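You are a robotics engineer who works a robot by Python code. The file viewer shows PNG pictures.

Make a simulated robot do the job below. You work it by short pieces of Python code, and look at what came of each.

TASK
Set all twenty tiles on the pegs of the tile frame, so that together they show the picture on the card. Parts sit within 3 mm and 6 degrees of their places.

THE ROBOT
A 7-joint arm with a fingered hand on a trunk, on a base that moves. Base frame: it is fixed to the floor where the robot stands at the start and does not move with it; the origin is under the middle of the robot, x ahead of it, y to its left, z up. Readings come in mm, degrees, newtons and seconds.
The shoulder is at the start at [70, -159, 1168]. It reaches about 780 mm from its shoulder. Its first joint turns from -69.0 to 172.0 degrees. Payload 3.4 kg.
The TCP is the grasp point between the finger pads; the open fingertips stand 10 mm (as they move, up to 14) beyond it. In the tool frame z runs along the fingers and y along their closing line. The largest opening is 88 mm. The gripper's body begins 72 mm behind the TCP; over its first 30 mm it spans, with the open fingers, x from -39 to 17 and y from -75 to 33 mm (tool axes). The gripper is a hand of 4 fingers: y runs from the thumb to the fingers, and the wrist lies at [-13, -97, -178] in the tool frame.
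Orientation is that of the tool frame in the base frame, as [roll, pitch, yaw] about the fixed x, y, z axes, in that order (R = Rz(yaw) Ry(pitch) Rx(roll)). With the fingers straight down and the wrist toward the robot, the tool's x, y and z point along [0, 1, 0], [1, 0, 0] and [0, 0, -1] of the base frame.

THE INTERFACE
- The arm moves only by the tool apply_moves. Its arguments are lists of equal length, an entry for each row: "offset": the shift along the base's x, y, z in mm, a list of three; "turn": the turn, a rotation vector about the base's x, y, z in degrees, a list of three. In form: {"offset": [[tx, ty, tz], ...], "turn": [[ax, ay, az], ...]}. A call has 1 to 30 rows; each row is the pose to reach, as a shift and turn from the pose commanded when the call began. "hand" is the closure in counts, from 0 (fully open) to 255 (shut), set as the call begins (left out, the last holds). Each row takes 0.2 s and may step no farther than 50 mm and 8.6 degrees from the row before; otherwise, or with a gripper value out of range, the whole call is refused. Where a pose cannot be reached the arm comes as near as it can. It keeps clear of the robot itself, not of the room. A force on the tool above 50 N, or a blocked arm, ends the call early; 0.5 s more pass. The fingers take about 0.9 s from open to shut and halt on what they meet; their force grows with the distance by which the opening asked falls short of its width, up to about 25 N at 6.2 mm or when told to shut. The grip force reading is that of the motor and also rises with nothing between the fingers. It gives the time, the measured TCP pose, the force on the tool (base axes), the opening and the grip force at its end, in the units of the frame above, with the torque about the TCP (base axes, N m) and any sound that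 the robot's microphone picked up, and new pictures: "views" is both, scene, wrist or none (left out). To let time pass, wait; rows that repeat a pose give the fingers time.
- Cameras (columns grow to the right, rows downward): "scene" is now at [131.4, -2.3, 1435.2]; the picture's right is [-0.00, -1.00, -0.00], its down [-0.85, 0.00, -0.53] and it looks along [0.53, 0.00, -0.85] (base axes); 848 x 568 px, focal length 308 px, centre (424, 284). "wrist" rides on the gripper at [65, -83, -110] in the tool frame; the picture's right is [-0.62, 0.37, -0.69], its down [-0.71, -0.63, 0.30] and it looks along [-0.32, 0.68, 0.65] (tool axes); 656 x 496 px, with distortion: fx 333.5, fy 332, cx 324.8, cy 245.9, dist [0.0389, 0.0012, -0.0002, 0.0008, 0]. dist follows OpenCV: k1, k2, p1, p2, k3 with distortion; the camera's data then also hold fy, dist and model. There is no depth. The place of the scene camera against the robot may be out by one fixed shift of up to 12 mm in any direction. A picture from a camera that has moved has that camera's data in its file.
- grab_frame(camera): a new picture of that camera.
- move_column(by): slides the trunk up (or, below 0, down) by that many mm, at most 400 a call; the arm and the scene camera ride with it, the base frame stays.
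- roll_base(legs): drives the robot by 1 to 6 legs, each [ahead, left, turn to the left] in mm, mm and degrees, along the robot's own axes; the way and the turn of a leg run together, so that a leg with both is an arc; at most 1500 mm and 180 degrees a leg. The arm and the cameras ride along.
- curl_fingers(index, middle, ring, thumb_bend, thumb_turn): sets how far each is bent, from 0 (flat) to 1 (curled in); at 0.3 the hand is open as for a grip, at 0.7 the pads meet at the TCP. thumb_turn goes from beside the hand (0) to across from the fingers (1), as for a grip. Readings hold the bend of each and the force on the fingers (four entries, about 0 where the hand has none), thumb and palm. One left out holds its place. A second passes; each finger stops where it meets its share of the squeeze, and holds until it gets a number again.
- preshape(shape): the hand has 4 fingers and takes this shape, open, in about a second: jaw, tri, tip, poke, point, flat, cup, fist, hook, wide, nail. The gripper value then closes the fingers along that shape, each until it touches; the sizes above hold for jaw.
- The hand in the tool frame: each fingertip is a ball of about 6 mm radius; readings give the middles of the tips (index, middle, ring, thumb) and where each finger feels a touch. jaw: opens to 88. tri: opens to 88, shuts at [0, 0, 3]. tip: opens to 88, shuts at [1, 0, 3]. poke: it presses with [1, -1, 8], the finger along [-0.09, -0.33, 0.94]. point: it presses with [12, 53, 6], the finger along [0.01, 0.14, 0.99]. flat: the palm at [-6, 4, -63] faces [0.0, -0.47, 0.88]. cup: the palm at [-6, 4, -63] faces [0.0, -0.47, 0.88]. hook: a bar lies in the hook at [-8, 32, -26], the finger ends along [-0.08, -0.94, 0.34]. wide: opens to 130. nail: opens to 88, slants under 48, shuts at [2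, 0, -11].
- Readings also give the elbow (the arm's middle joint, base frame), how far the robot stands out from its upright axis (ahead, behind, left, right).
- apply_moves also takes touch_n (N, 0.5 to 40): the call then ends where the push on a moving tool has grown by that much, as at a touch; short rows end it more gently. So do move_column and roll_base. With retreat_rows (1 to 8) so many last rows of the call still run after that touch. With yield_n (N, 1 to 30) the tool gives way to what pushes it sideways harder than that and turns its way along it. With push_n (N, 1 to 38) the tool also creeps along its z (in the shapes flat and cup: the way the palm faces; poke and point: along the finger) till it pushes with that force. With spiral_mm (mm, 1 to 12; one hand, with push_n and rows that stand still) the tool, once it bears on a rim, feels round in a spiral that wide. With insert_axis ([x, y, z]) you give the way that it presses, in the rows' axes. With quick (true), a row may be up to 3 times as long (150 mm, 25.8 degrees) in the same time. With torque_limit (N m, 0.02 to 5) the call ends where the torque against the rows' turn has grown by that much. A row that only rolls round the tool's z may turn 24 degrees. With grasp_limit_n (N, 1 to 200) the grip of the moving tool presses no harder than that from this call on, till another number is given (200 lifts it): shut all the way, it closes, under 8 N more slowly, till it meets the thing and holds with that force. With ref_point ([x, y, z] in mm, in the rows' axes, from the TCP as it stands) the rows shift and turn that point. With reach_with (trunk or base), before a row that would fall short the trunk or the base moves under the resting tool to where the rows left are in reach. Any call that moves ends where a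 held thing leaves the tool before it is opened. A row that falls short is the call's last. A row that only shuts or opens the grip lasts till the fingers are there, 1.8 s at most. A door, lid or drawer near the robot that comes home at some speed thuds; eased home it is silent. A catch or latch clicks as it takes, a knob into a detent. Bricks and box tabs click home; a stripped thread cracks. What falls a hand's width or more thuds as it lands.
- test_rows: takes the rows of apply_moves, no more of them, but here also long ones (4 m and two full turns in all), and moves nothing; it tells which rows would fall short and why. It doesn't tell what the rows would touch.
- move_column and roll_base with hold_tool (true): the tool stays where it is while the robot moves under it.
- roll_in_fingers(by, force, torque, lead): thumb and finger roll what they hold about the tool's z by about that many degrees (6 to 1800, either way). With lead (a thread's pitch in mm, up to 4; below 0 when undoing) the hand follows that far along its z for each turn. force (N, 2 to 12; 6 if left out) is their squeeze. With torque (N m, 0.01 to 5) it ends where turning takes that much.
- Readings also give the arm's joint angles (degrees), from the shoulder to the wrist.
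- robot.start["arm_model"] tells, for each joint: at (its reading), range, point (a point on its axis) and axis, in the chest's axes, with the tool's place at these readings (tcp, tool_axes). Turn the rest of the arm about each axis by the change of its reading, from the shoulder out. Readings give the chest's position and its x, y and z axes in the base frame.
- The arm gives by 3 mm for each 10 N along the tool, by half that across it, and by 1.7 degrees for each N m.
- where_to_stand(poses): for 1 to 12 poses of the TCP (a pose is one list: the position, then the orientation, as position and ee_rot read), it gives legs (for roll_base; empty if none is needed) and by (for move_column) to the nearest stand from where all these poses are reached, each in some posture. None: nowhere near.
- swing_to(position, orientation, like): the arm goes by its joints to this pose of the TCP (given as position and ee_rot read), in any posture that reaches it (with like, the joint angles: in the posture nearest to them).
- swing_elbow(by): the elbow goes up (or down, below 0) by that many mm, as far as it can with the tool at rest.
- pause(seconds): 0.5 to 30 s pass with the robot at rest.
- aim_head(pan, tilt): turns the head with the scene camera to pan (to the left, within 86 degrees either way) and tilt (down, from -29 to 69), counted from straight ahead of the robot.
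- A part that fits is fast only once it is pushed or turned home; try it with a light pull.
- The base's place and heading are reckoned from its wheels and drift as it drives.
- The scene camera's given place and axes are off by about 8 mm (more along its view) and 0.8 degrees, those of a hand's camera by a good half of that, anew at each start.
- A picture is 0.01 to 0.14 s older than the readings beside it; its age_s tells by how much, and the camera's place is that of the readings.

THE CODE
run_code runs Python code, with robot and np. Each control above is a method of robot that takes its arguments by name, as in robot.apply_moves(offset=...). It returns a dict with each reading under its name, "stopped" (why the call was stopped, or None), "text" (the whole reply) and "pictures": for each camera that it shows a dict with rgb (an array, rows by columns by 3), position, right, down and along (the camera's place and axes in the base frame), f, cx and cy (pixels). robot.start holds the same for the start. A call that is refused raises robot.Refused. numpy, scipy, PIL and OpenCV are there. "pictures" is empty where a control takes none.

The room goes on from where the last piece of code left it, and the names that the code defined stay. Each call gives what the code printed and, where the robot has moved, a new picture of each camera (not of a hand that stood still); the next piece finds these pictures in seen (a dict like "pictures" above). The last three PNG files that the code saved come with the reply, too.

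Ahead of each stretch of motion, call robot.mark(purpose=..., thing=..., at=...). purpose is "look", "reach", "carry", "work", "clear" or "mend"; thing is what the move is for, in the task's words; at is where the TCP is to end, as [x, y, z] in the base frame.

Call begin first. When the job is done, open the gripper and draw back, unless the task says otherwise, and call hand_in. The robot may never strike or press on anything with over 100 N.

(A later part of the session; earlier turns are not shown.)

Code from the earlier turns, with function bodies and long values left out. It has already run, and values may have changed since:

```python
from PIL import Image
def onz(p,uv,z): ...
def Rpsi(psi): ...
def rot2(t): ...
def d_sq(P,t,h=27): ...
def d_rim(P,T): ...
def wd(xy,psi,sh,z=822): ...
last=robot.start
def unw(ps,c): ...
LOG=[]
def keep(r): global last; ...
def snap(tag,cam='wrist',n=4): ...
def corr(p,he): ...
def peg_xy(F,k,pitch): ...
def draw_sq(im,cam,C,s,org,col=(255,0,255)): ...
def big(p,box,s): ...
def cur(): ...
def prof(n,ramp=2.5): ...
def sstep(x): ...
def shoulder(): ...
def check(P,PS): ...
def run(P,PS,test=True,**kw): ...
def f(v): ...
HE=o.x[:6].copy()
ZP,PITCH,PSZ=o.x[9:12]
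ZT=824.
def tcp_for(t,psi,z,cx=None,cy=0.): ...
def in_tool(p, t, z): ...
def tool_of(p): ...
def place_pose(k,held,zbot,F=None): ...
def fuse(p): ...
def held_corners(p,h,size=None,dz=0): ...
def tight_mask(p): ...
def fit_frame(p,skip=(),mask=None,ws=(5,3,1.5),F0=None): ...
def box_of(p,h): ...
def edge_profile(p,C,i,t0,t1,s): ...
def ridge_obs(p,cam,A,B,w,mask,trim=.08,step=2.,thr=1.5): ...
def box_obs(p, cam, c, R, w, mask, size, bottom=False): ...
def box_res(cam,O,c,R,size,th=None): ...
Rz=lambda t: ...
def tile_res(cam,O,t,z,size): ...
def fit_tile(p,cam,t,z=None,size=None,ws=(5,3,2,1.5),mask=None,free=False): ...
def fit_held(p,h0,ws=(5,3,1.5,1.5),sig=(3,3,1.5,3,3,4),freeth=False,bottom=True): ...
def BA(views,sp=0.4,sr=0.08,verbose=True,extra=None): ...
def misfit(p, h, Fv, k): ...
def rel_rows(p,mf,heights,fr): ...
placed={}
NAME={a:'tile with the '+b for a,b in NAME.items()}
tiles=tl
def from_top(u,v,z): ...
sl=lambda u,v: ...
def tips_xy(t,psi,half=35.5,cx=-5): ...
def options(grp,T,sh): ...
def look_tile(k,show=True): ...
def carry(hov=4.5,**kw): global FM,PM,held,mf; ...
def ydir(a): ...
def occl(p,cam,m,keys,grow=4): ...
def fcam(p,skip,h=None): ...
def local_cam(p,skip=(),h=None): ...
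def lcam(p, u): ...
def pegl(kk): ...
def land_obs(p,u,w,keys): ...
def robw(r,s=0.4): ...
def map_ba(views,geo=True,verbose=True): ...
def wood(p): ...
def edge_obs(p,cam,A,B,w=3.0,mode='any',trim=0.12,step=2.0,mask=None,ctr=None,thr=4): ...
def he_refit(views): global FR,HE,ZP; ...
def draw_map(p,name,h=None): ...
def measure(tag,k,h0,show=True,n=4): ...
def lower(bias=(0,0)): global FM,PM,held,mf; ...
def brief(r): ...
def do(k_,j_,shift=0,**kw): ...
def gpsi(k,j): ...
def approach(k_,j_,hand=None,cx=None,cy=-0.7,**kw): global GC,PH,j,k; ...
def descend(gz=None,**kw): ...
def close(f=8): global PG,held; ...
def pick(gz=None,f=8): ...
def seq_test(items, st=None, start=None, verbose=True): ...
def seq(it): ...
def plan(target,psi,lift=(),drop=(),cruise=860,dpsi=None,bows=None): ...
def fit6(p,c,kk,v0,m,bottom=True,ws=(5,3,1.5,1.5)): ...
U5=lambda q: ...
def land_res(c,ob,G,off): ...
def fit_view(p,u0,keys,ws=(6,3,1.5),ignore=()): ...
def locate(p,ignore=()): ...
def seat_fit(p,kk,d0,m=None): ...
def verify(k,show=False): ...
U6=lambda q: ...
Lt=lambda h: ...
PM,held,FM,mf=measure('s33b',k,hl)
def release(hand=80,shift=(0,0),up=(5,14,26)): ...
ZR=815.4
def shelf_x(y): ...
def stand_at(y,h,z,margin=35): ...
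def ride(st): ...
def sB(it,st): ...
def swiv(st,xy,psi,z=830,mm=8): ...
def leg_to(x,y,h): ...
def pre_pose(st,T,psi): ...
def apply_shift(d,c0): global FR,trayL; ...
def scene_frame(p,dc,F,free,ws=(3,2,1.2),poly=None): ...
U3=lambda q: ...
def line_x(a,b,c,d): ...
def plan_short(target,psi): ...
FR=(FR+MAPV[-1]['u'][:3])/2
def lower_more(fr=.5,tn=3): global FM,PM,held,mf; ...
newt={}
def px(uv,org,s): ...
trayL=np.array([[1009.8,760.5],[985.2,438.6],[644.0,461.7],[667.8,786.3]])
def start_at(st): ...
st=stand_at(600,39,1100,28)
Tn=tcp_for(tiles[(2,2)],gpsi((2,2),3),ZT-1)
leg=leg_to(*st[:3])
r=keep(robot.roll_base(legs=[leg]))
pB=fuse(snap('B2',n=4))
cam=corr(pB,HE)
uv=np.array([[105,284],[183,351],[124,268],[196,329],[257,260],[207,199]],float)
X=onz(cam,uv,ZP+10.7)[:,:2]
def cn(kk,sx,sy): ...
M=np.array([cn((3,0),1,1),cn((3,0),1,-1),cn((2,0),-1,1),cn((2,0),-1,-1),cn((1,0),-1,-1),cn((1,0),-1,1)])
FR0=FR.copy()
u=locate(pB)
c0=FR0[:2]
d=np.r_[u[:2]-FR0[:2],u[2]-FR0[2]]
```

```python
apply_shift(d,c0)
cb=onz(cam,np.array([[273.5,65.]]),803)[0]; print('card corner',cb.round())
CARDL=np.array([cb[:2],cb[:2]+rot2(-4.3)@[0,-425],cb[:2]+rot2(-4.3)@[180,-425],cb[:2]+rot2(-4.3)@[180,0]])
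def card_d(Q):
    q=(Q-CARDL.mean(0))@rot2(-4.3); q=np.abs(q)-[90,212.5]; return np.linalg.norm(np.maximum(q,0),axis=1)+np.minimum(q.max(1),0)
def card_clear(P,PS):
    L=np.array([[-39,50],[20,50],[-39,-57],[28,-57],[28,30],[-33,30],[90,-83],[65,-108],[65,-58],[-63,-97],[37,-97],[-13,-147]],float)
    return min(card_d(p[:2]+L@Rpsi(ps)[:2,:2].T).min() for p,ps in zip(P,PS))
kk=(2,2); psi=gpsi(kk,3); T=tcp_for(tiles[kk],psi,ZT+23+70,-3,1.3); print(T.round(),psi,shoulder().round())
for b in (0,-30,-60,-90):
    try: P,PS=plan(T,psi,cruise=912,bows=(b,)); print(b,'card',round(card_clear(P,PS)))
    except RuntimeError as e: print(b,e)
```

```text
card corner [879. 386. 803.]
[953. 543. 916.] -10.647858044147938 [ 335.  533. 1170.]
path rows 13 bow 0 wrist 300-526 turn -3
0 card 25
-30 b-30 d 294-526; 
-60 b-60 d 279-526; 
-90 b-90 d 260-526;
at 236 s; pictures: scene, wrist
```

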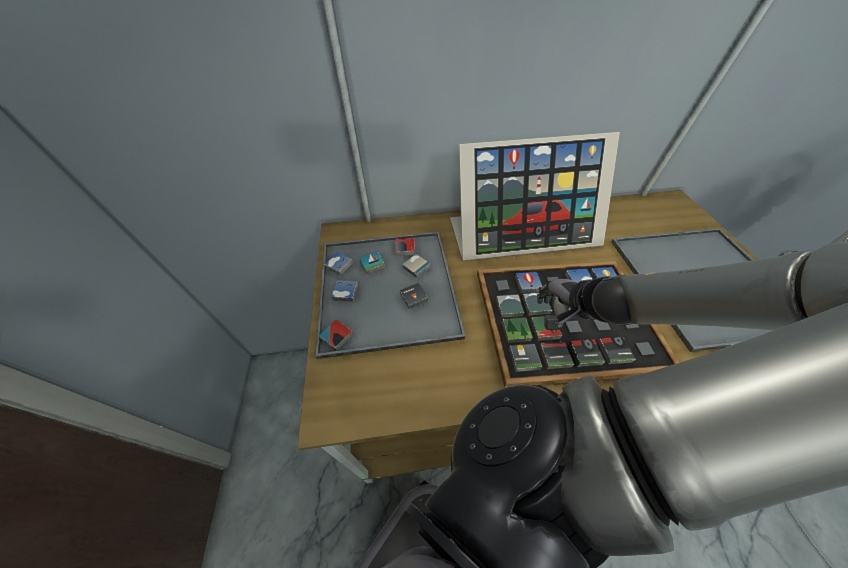

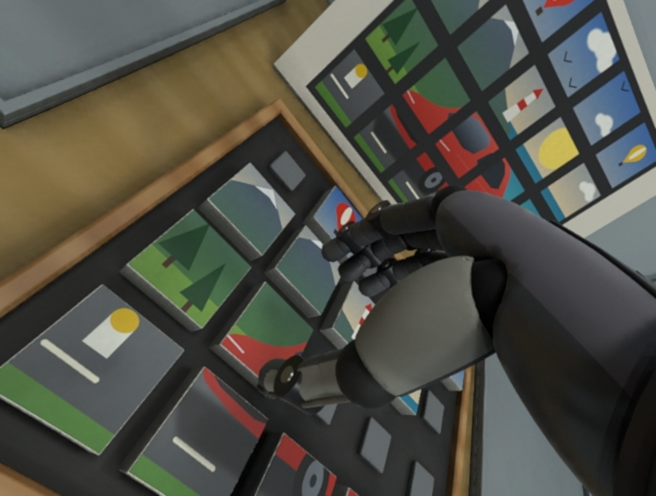

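```python
CARDL=CARDL+[-22,2]
def travel2(target,dpsi,c1,c2,lift=(),drop=(),cruise=860,vmax=42,wmax=8.2,warp=1.):
    p0,R0,ps0=cur(); target=np.array(target,float); top=target+[0,0,drop[0] if drop else 0]
    P=[p0+[0,0,l] for l in lift]; PS=[ps0]*len(lift); ps=P[-1] if P else p0
    t=np.linspace(0,1,200)[:,None]; B=(1-t)**3*ps[:2]+3*(1-t)**2*t*np.array(c1)+3*(1-t)*t*t*np.array(c2)+t**3*top[:2]
    s=np.r_[0,np.cumsum(np.linalg.norm(np.diff(B,axis=0),axis=1))]; s/=s[-1]
    for n in range(3,60):
        h=prof(n); Q=np.c_[np.interp(h,s,B[:,0]),np.interp(h,s,B[:,1]),np.zeros(n)]
        u=(np.arange(n)+1)/n; e=min(.5,3.5/n); Q[:,2]=cruise+(ps[2]-cruise)*(1-np.sin(np.pi/2*np.clip(u/e,0,1)))+(top[2]-cruise)*sstep((u-(1-e))/e)
        a=h+(warp-1)*h*(1-h)
        if np.linalg.norm(np.diff(np.vstack([ps,Q]),axis=0),axis=1).max()<=vmax and np.abs(np.diff(np.r_[0,a])*dpsi).max()<=wmax: break
    P=P+list(Q); PS=PS+list(ps0+a*dpsi)
    if drop: P+=[target+[0,0,z] for z in list(drop[1:])+[0]]; PS+=[PS[-1]]*len(drop)
    return np.array(P),np.array(PS)
def info(P,PS):
    sh=shoulder(); D=[wd(p[:2],ps,sh,p[2]) for p,ps in zip(P,PS)]; return 'rows %d wrist %.0f-%.0f card %.0f %s'%(len(P),min(D),max(D),card_clear(P,PS),check(P,PS)[:160])
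P,PS=travel2(T,psi-cur()[2],(700,350),(770,545),cruise=912); print(info(P,PS))
```

```text
rows 13 wrist 301-526 card 53 ok
at 236 s; pictures: scene, wrist
```

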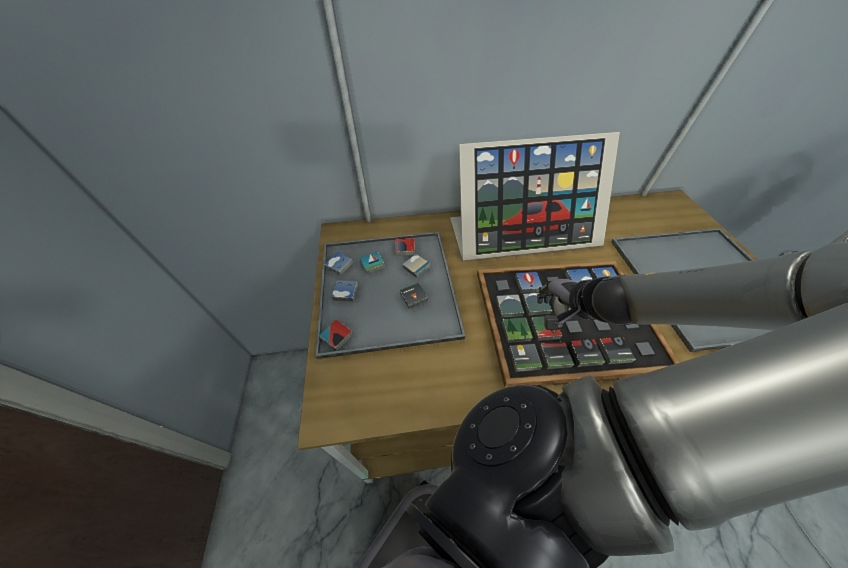

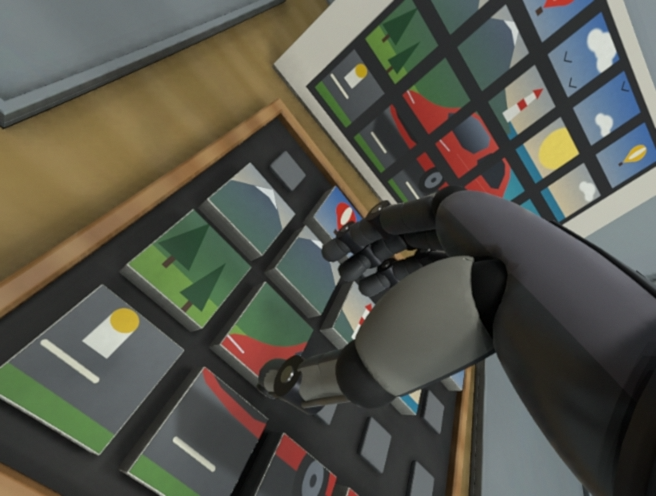

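```python
k,j=(2,2),3; GC=(-3,1.3)
robot.mark(purpose='reach',thing=NAME[k],at=(T-[0,0,94]).round().tolist())
r=run(P,PS,test=False,hand=88); print(r['chest position'],r['fingertips'])
assert r['stopped'] is None and np.linalg.norm(np.array(r['position'])-T)<6
by=round(ZT+23-r['position'][2]); r=keep(robot.move_column(by=by)); brief(r); print(by,r['chest position'],shoulder().round(),r['stopped'])
PH=look_tile(k)
```

```text
t 240 [952.9, 542.8, 914.0] [-179.9, 0.0, 79.4] F [-0.6, 0.2, 0.1] w 56.0 q [59, 65, 123, 60, -130, -61, 49] 
[183.8, 610.2, 1170.6] [[4.6, 34.1, 3.3], [-8.7, 34.2, 2.9], [-22.9, 34.4, 0.4], [0.3, -35.1, 1.5]]
 t 241 [951.6, 544.4, 847.9] [-179.8, 0.1, 79.2] F [0.1, 0.2, 0.1] w 56.0 q [61, 66, 121, 61, -129, -61, 50] 
-68 [182.9, 611.0, 1101.2] [ 336.  533. 1101.] None
tile (2, 2) [956.7 538.1  80.6] moved [ 3.  -2.   1.2] [40, 27, 13, 17] e 0.09
at 241 s; pictures: scene, wrist, h.png
```

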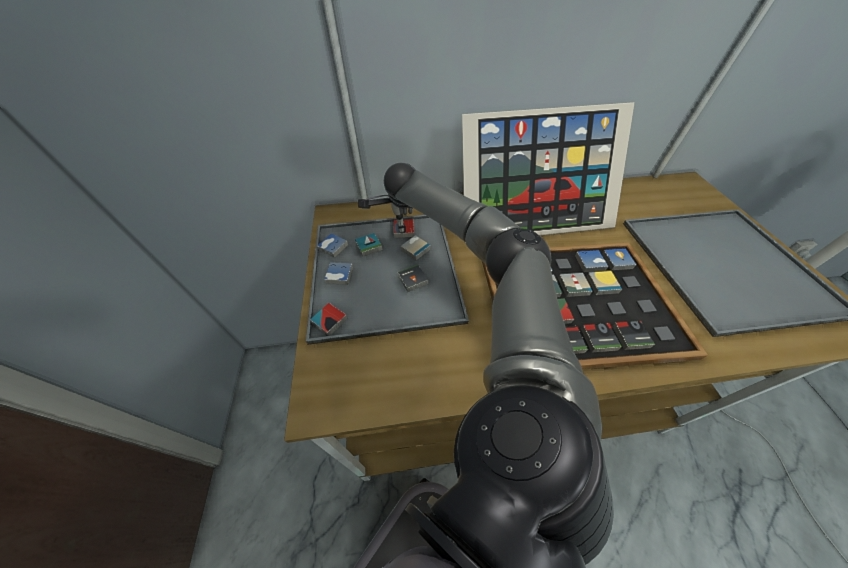

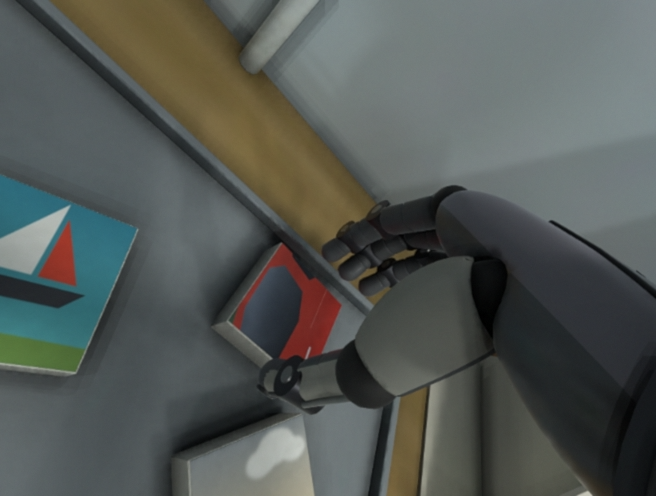

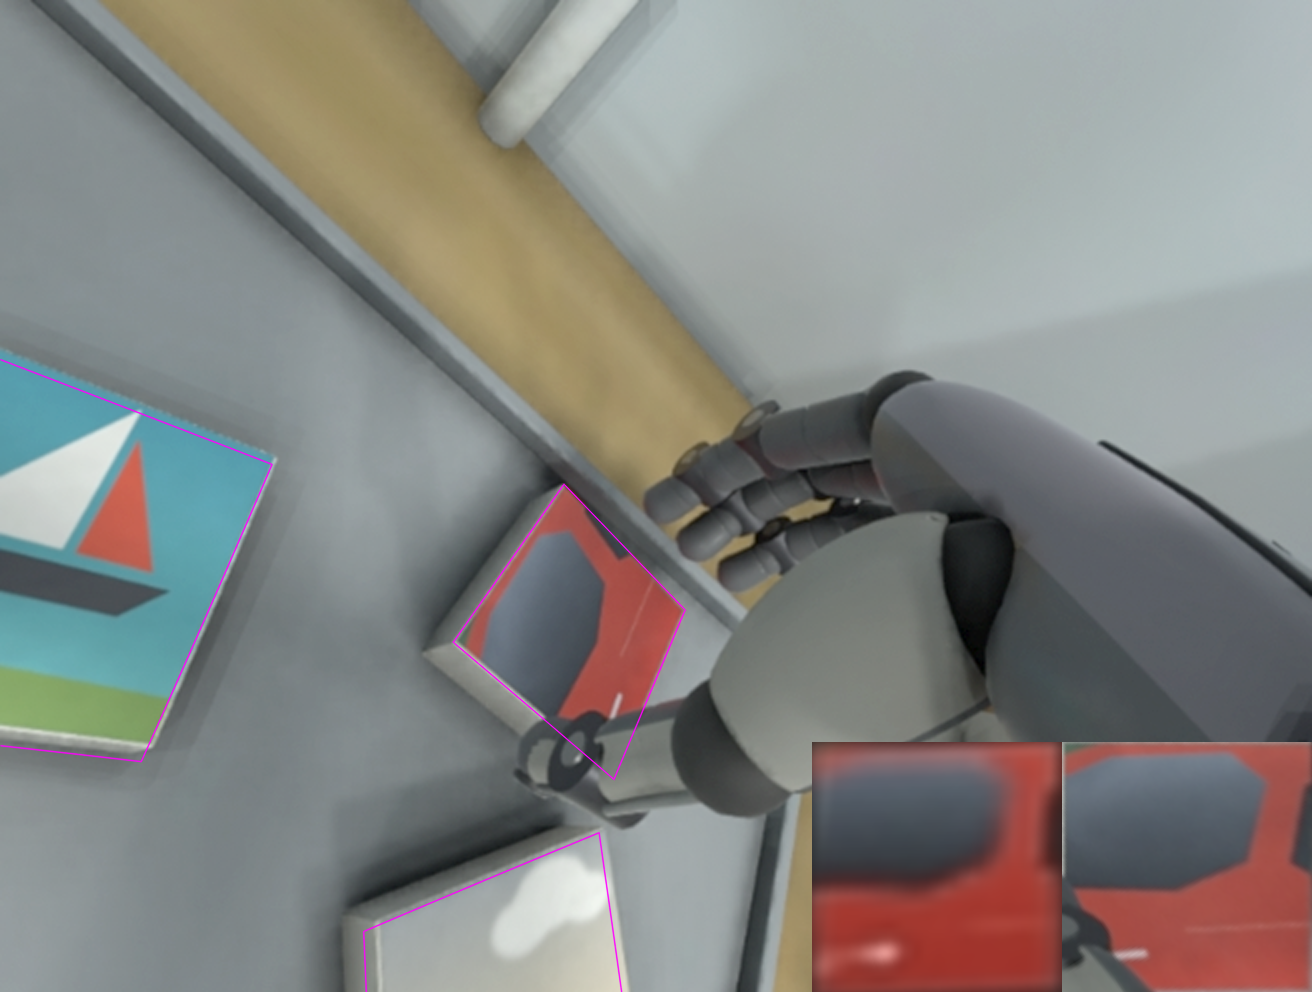

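```python
cam=corr(PH,HE); box=(220,170,390,340); im=big(PH,box,6)
for z,col in((ZR,(0,255,0)),(ZT-16,(255,255,0))): 
    A=np.c_[np.linspace(trayL[0],trayL[1],9),[z]*9]; draw_sq(im,cam,A,6,np.array(box[:2]),col)
Image.fromarray(im).save('a.png')
for o in ((2,4),(1,4)):
    v,O,e=fit_tile(PH,cam,tiles[o],ws=(9,5,3,2,1.5)); print(o,v.round(1),(v[:3]-tiles[o]).round(1),[int((O[:,0]==i).sum()) for i in range(4)],round(e,2)); newt[o]=v[:3]
```

```text
(2, 4) [916.3 638.6  13.8  54. ] [2.1 0.  0.2] [46, 60, 17, 0] 0.08
(1, 4) [877.4 521.   34.6  53.9] [ 1.3 -1.9  0.1] [0, 35, 0, 6] 0.05
at 241 s; pictures: a.png
```

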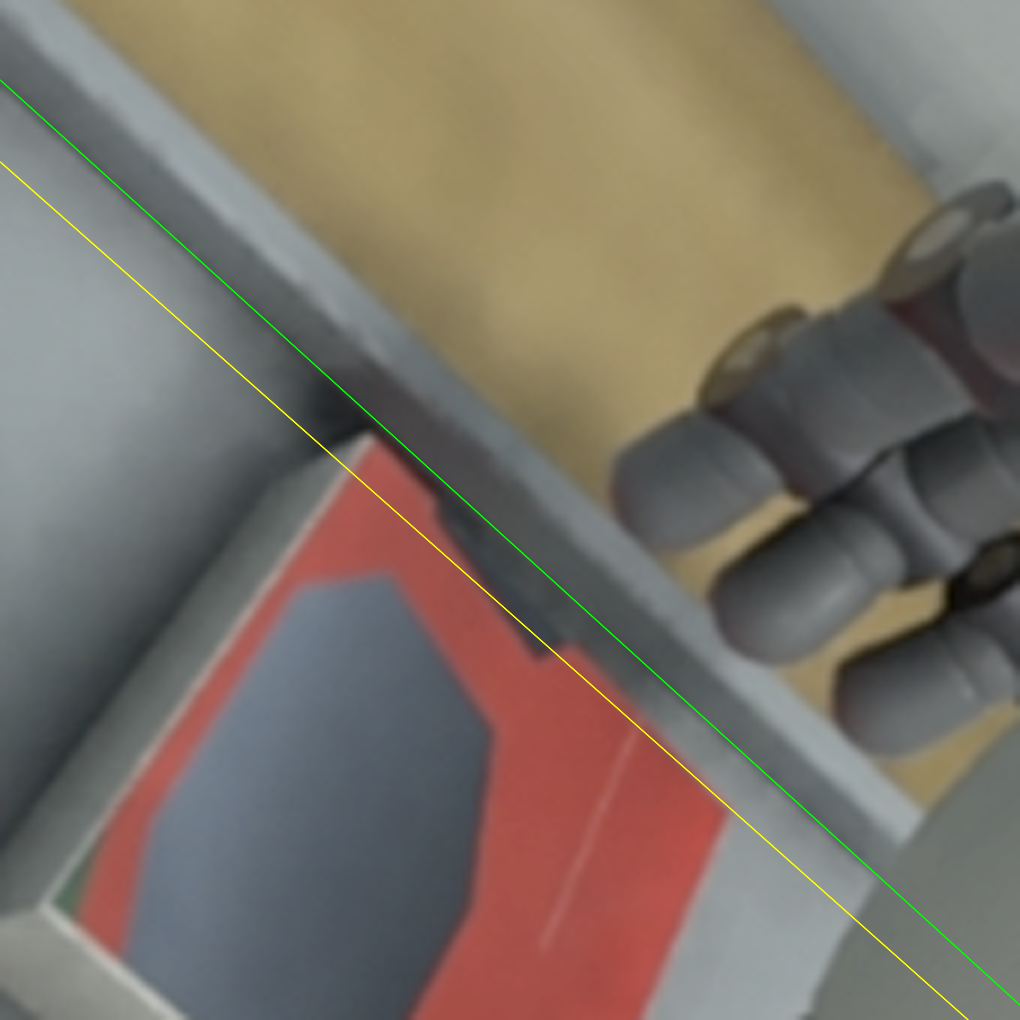

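```python
Ft=onz(cam,px([(0,12),(300,295),(700,668),(900,848)],box[:2],6),ZR)[:,:2]; Fb=onz(cam,px([(0,92),(870,880)],box[:2],6),ZT-16)[:,:2]
print(Ft.round(1).tolist(),Fb.round(1).tolist())
t=tiles[k]; psi=gpsi(k,j); Rm=Rpsi(psi)[:2,:2]
print('rim in tile/tool axes',((Ft-t[:2])@Rm).round(1).tolist(),((Fb-t[:2])@Rm).round(1).tolist())
for o in ((2,4),(1,4)): tiles[o]=newt[o]
print('thumb to (1,4)',d_sq(t[:2][None]+np.array([[3,-36.5]])@Rm.T,tiles[(1,4)]))
```

```text
[[1004.4, 605.9], [1001.0, 569.5], [996.1, 510.5], [993.9, 475.5]] [[1004.3, 600.8], [994.2, 470.4]]
rim in tile/tool axes [[74.6, 36.0], [38.2, 38.6], [-20.9, 43.4], [-55.7, 47.0]] [[69.6, 36.8], [-60.7, 48.1]]
thumb to (1,4) [23.7686773]
at 241 s; pictures: none, as the robot has not moved
```

```python
trayL[0]+=[6,0]; trayL[1]+=[5,0]
GC=(-3,0.1); pick(gz=-1)
T,psi=place_pose(k,held,ZP+4.5); dps=unw(psi,20)-unw(cur()[2],20); print(T.round(),psi,dps)
P,PS=travel2(T,dps,(790,540),(670,350),lift=(5,14,26),drop=(13,4),cruise=862); print(info(P,PS))
```

```text
t 242 [958.4, 540.1, 821.5] [179.8, -0.1, 80.7] F [-0.1, -0.1, 0.6] w 56.0 q [59, 64, 119, 56, -128, -56, 48] 
 t 243 [958.4, 540.0, 821.4] [179.8, -0.1, 80.6] F [-0.3, 0.2, -0.1] w 49.6 q [59, 64, 119, 56, -128, -56, 48] 
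  tips [[5.2, 31.4, 3.6], [-9.5, 30.5, 2.7], [-22.9, 31.2, -0.9], [0.8, -30.9, 3.5]] forces [3.9, 2.1, 1.4, 0.1, 7.5, 0.0] touch [[4.9, 27.1, 2.6], [-9.5, 27.5, 3.1], [-22.7, 25.6, -0.6], [1.2, -26.6, 2.9]]
in hand [-3.08  0.18 -1.34] [-0.7  0.9  0.1  0.1  0.2  1.4] e 0.06 {0: 43, 1: 33, 3: 18}
[610. 200. 837.] -96.64505239686275 -87.24470332977182
rows 20 wrist 324-534 card 49 ok
at 243 s; pictures: scene, wrist
```

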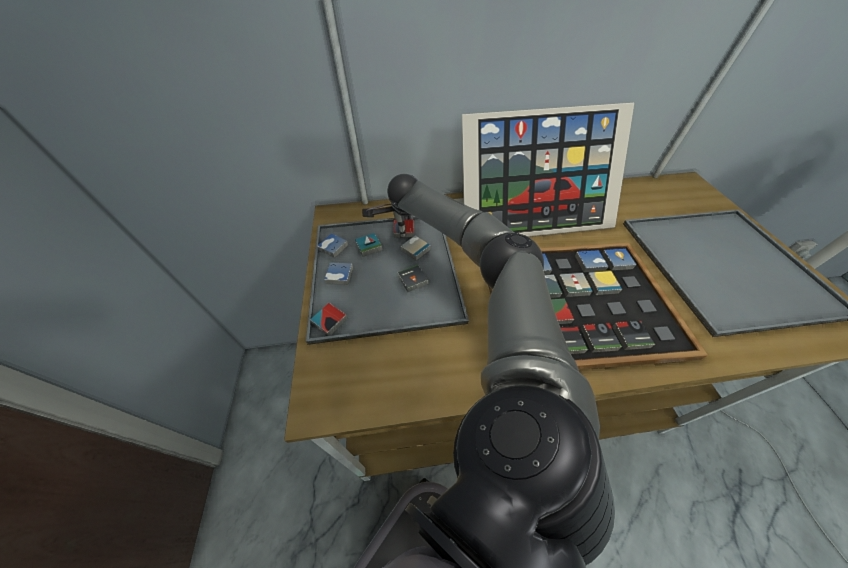

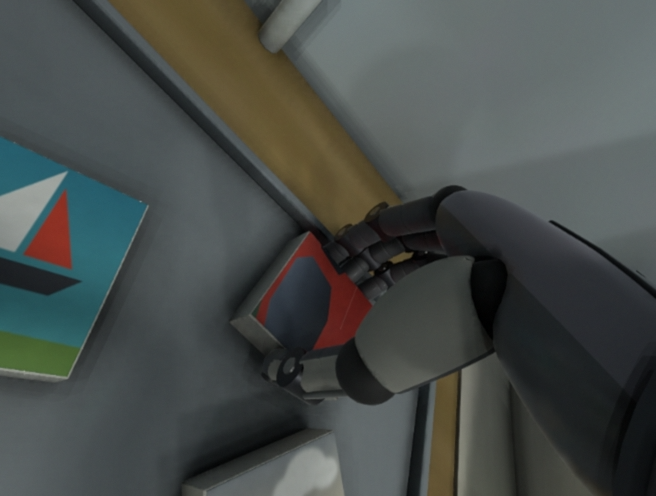

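```python
def carry2(c1,c2,hov=4.5,warp=1.,dpsi=None,go=True):
    global PM,held,FM,mf
    T,psi=place_pose(k,held,ZP+hov); dps=unw(psi,20)-unw(cur()[2],20) if dpsi is None else dpsi
    P,PS=travel2(T,dps,c1,c2,lift=(5,14,26),drop=(13,4),cruise=862,warp=warp); s=info(P,PS); print(s)
    if not go: return
    assert s.endswith('ok') and card_clear(P,PS)>25
    robot.mark(purpose='carry',thing=NAME[k],at=(T-[0,0,hov+5.7]).round().tolist())
    r=run(P,PS,test=False); print('  forces',r['finger forces']); assert r['stopped'] is None and 45<r['grip_width']<54
    PM,held,FM,mf=measure('m%d%d'%k,k,held)
carry2((790,540),(670,350),hov=6)
```

```text
rows 20 wrist 324-534 card 49 ok
 t 249 [608.4, 201.7, 836.9] [179.9, 0.3, -6.2] F [0.1, -0.5, -1.1] w 49.0 q [51, 132, 85, 112, -114, -69, 130] 
  forces [3.9, 2.6, 1.4, 0.0, 7.9, 0.0]
held [-3.23  0.1  -1.11] moved [-0.1 -0.1  0.2 -0.  -0.2 -0.4] e 0.05 {0: 43, 1: 31, 3: 16, 4: 44, 7: 21, 9: 6}
frame [640.45 195.86  -7.94 817.78  -0.1   -0.07] inliers 671/899 {'peg': (173, 0.24), 'rim': (27, 0.16), (1, 3): (70, 0.26), (0, 3): (95, 0.3), (3, 1): (39, 0.42), (3, 2): (78, 0.27)}
off [ 0.93 -0.11] turn -0.69 over peg 5.38 tilt [-0.2 -0.3]
at 249 s; pictures: scene, wrist, a.png
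```

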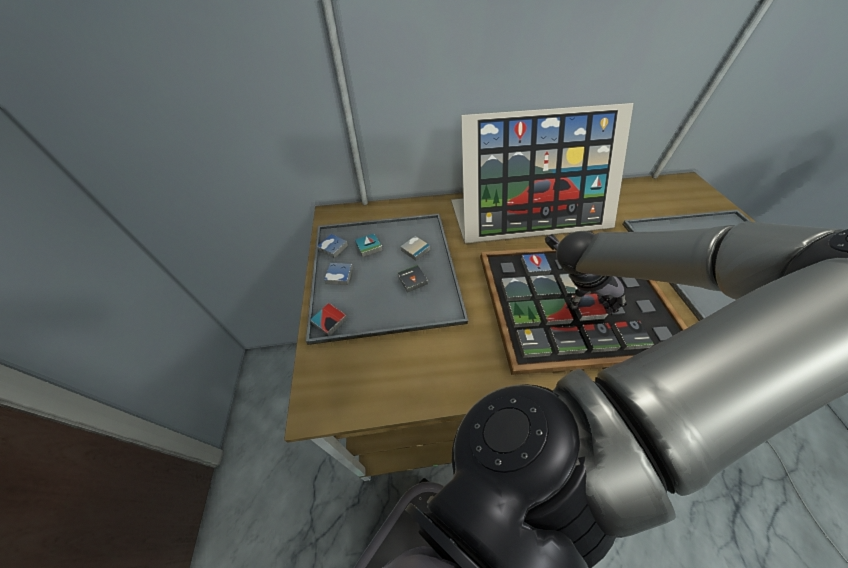

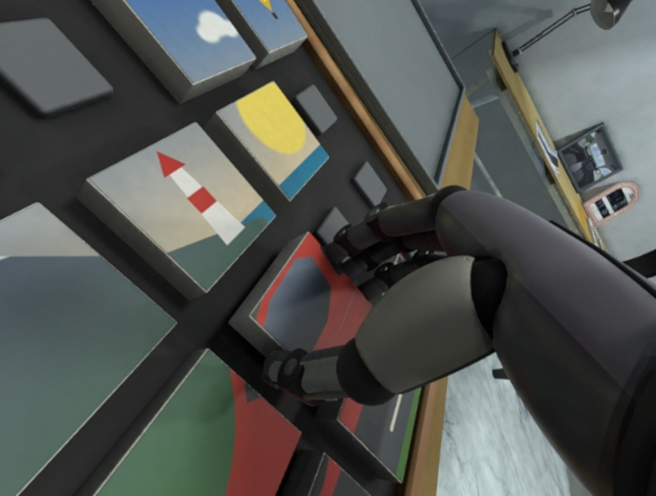

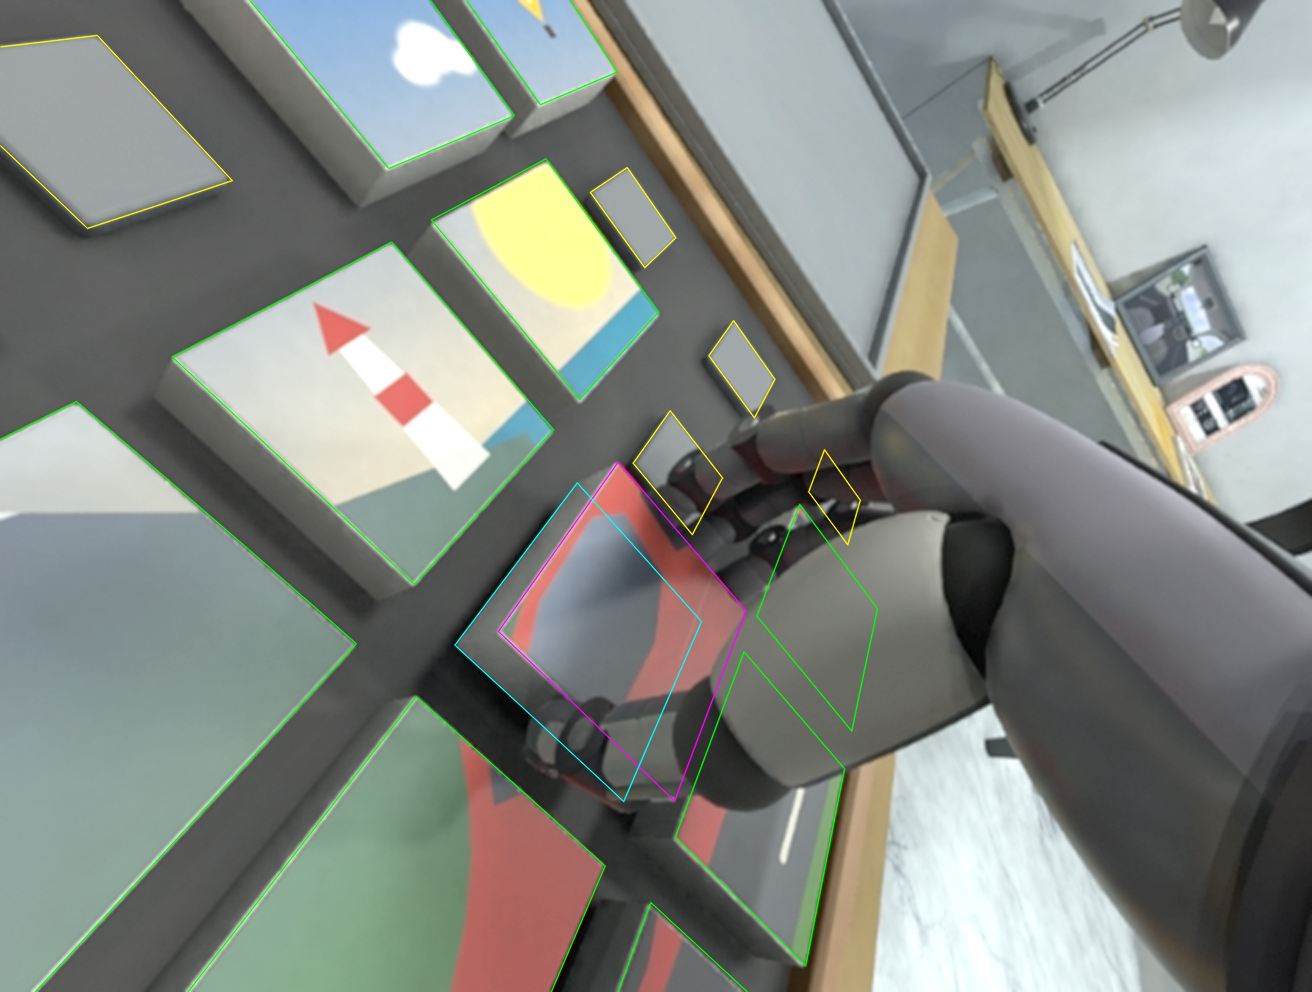

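```python
lower()
```

```text
t 251 [609.2, 200.5, 826.8] [180.0, -0.1, -7.3] F [-0.9, -0.2, 0.0] w 49.5 q [52, 130, 84, 111, -114, -68, 132] STOP stopped in row 9: the force on the tool changed by as much a
  forces [4.2, 2.2, 1.3, 0.0, 7.7, 0.1] [[5.3, 27.3, 3.6], [-8.3, 25.9, 3.1], [-22.5, 25.9, -0.4], [1.2, -27.0, 2.4]]
held [-3.29  0.29 -1.15] moved [-0.1  0.2 -0.  -0.7  0.   0.2] e 0.04 {0: 43, 1: 32, 3: 17, 7: 16}
frame [640.25 195.85  -7.94 817.9   -0.07  -0.14] inliers 660/847 {'peg': (163, 0.21), 'rim': (29, 0.1), (0, 3): (80, 0.39), (0, 4): (25, 0.28), (3, 1): (35, 0.38)}
off [-0.21 -0.06] turn 0.62 over peg -5.74 tilt [0.4 0.2]
at 251 s; pictures: scene, wrist, a.png
```

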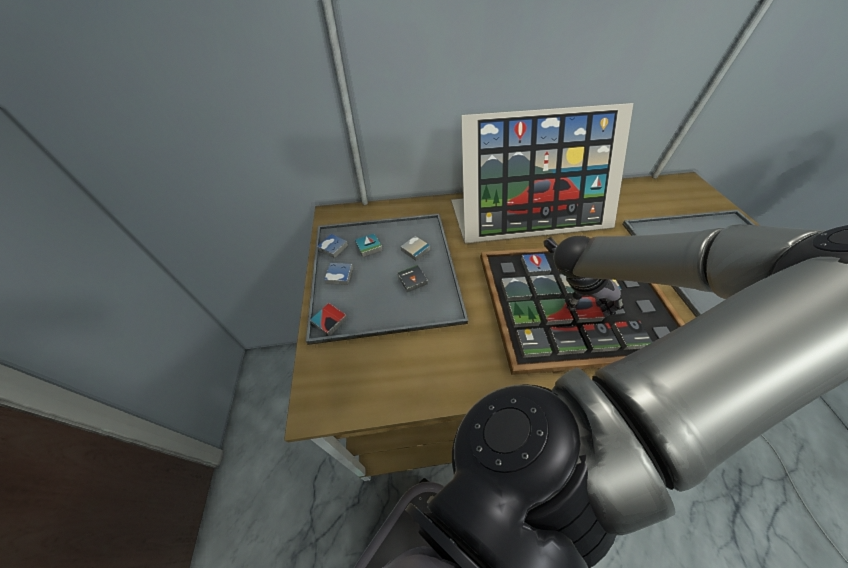

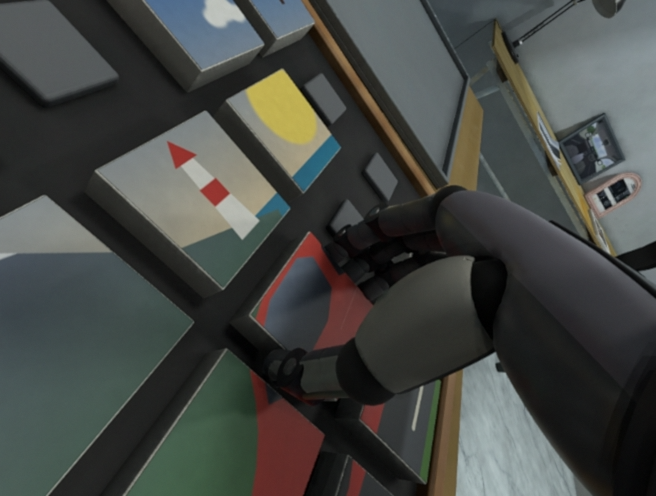

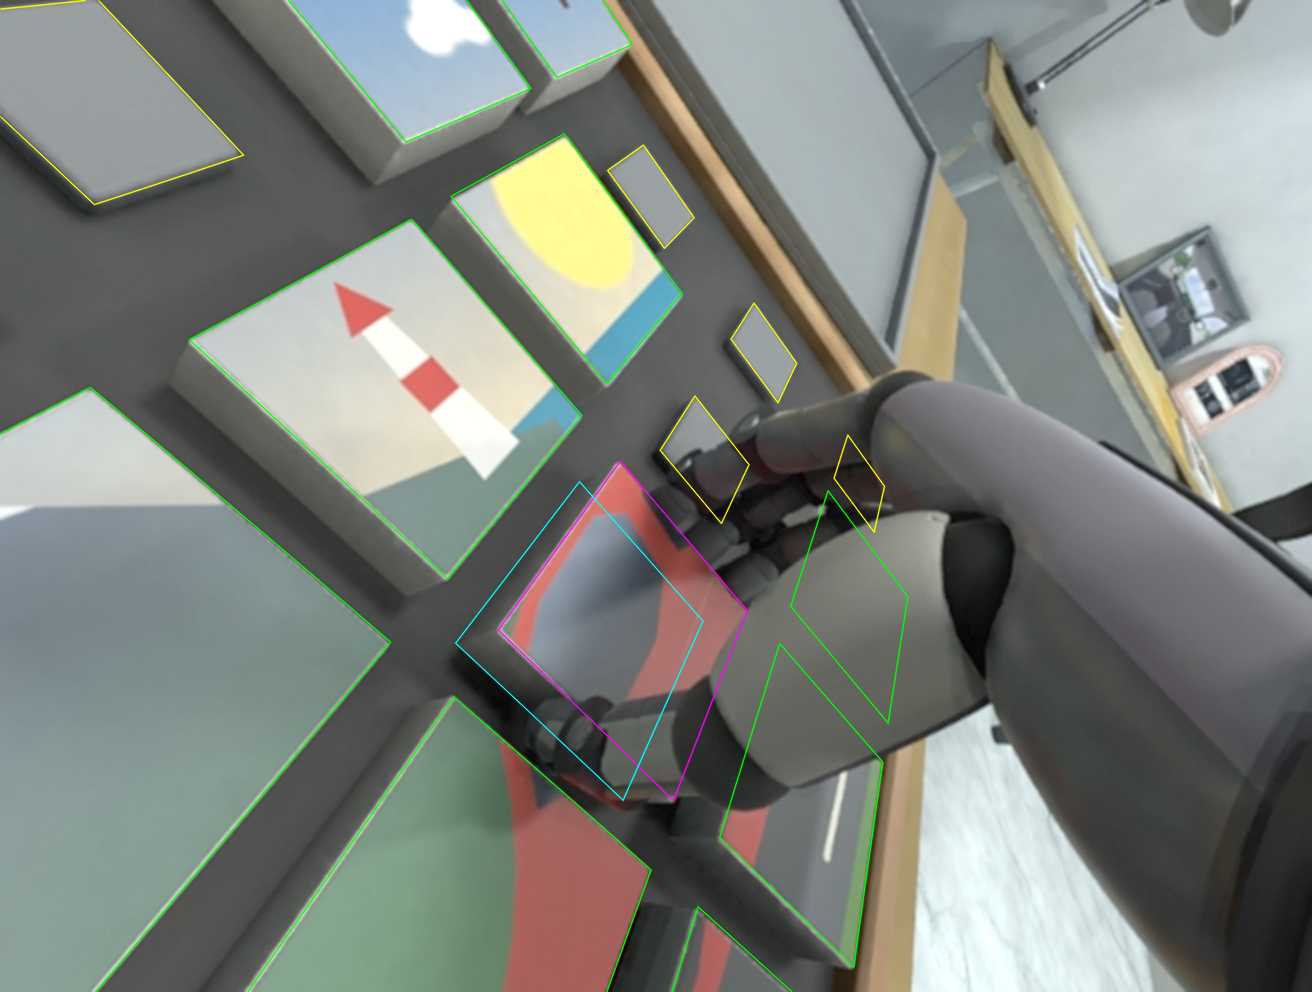

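```python
release(hand=94, shift=ydir(0.8)); verify(k); FR=np.r_[640.3,195.8,-7.97]
print(seq([((2,3),3),((2,4),0),((3,4),3)]))
kk=(2,3); psi=gpsi(kk,3); print(tiles[kk].round(1),trayL.round(1).tolist())
for cx in(-5,-2,0): print(cx,(d_rim(tips_xy(tiles[kk],psi,34.6,cx),trayL)-6).round(1))
```

```text
t 252 [610.4, 200.3, 826.1] [180.0, -0.1, -7.3] F [0.0, 0.3, 0.1] w 54.6 q [52, 130, 83, 111, -114, -68, 132] 
  tips y [32.6, 35.1, 33.5, -34.2] forces [0.1, 0.1, 0.0, 0.0, 0.1, 0.0] None
 t 253 [611.0, 199.7, 852.4] [180.0, -0.1, -7.3] F [-0.2, -0.1, 0.9] w 54.9 q [52, 133, 87, 112, -112, -71, 129] 
frame [640.64 196.2   -7.97 818.2   -0.09  -0.05] inliers 713/898 {'peg': (173, 0.12), 'rim': (27, 0.11), (1, 2): (121, 0.36), (0, 3): (121, 0.34), (0, 4): (57, 0.34), (3, 1): (40, 0.53)}
SEATED (2, 2) dx dy top turn [ 0.09 -0.31 10.35 -0.83] e 0.07 102
ok
[707.2 745.5 131.5] [[1016.5, 761.5], [991.0, 439.6], [644.8, 462.7], [668.5, 787.3]]
-5 [ 1.  10.8 20.5  7.9]
-2 [ 3.1 12.9 22.6 10.1]
0 [ 4.5 14.3 24.  11.5]
at 253 s; pictures: scene, wrist
```

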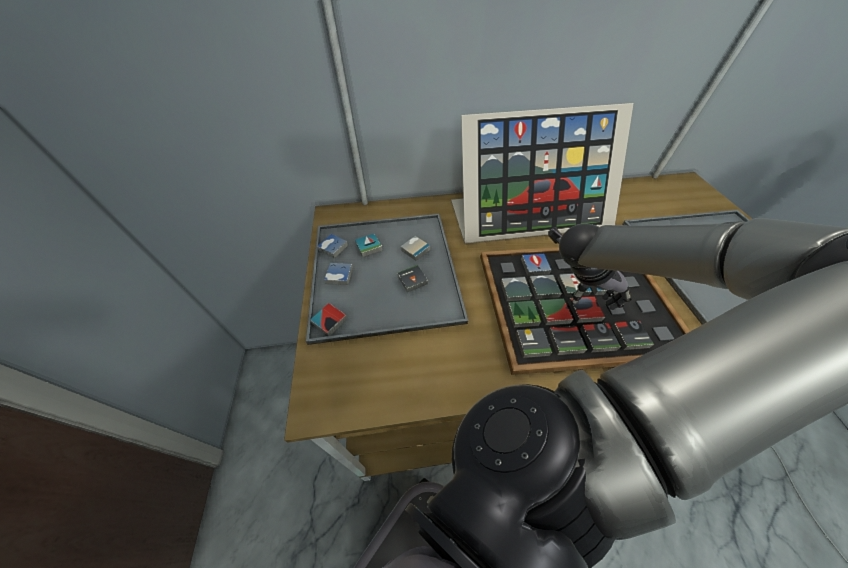

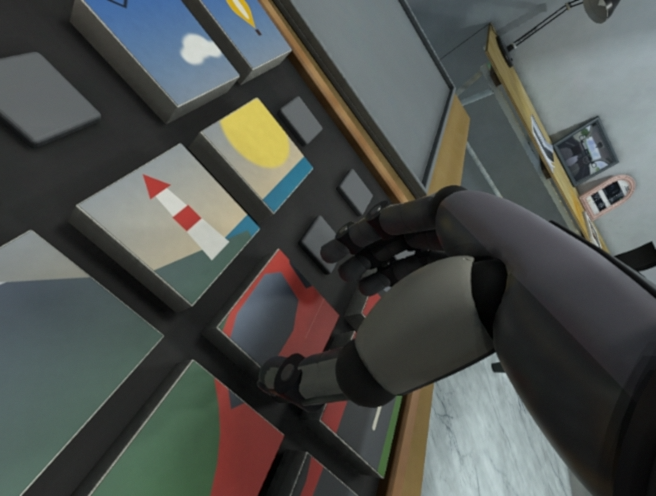

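```python
_check0=check
def check(P,PS):
    c=card_clear(P,PS)
    return 'card %.0f'%c if c<28 else _check0(P,PS)
approach((2,3),3,hand=84,cx=-2,cy=0)
```

```text
path rows 20 bow 80 wrist 318-367 turn 139
 t 259 [704.3, 747.1, 847.6] [-179.9, -0.1, 131.4] F [1.2, -0.8, 0.0] w 58.2 q [53, 73, 116, 118, -130, -60, 49] 
tile (2, 3) [708.1 744.7 131.2] moved [ 0.8 -0.9 -0.3] [41, 38, 11, 14] e 0.07
at 259 s; pictures: scene, wrist, h.png
```

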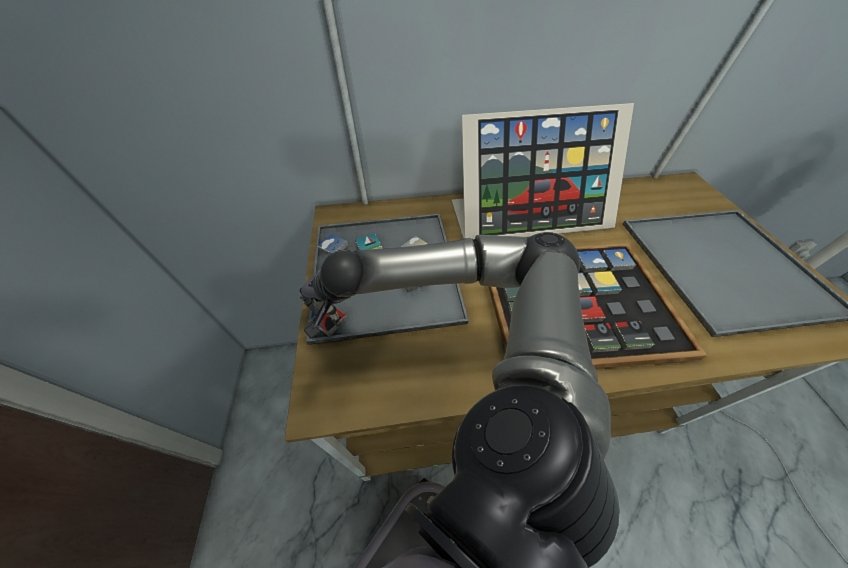

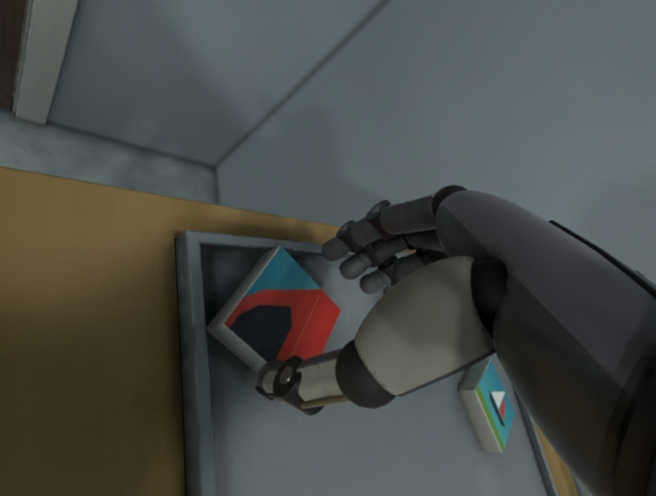

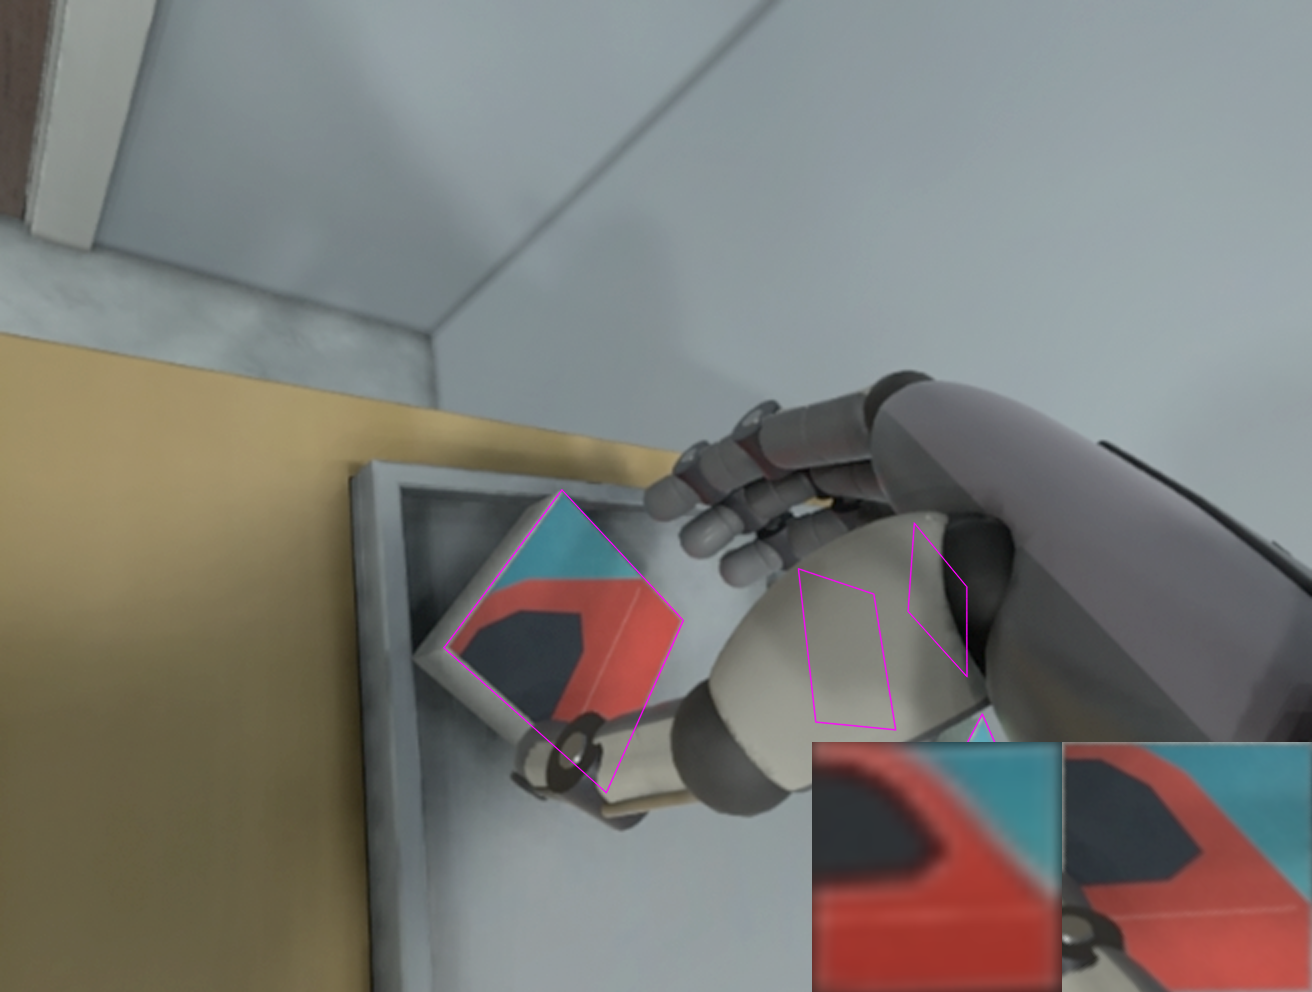

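```python
GC=(-2,-0.3); pick(gz=-1)
carry()
```

```text
t 260 [708.4, 745.7, 821.1] [-179.9, -0.1, 131.4] F [-0.5, 0.7, 0.1] w 58.2 q [51, 72, 114, 116, -133, -56, 50] 
 t 261 [708.3, 745.9, 821.1] [-179.9, -0.1, 131.4] F [0.5, -0.2, 0.5] w 50.0 q [51, 72, 114, 116, -133, -56, 50] 
  tips [[4.8, 30.6, 3.8], [-8.9, 30.9, 2.4], [-22.8, 31.3, -0.3], [1.2, -32.1, 2.8]] forces [3.6, 1.6, 1.4, 0.0, 6.8, 0.1] touch [[5.0, 27.2, 4.1], [-8.2, 27.7, 2.7], [-22.6, 26.3, -0.2], [1.9, -27.9, 3.2]]
in hand [-1.4   0.08 -1.7 ] [-0.   0.4 -0.1 -0.1  0.2  0.6] e 0.07 {0: 43, 1: 41, 3: 11}
path rows 25 bow 80 wrist 315-410 turn -139
 t 267 [599.0, 133.8, 835.2] [179.6, 0.1, -7.2] F [-0.1, -0.1, 0.5] w 49.4 q [53, 132, 79, 102, -112, -61, 121] 
  forces [4.5, 2.3, 0.9, 0.1, 7.9, 0.0]
held [-1.46 -0.48 -1.8 ] moved [-0.1 -0.6 -0.1 -0.4 -0.7  0.2] e 0.04 {0: 44, 1: 43, 3: 19, 4: 45, 7: 23, 9: 5}
frame [640.92 195.67  -7.95 818.43  -0.16  -0.  ] inliers 611/765 {'peg': (74, 0.18), 'rim': (28, 0.18)}
off [ 0.44 -0.75] turn 0.17 over peg 3.25 tilt [ 1.  -0.9]
at 267 s; pictures: scene, wrist, a.png
```

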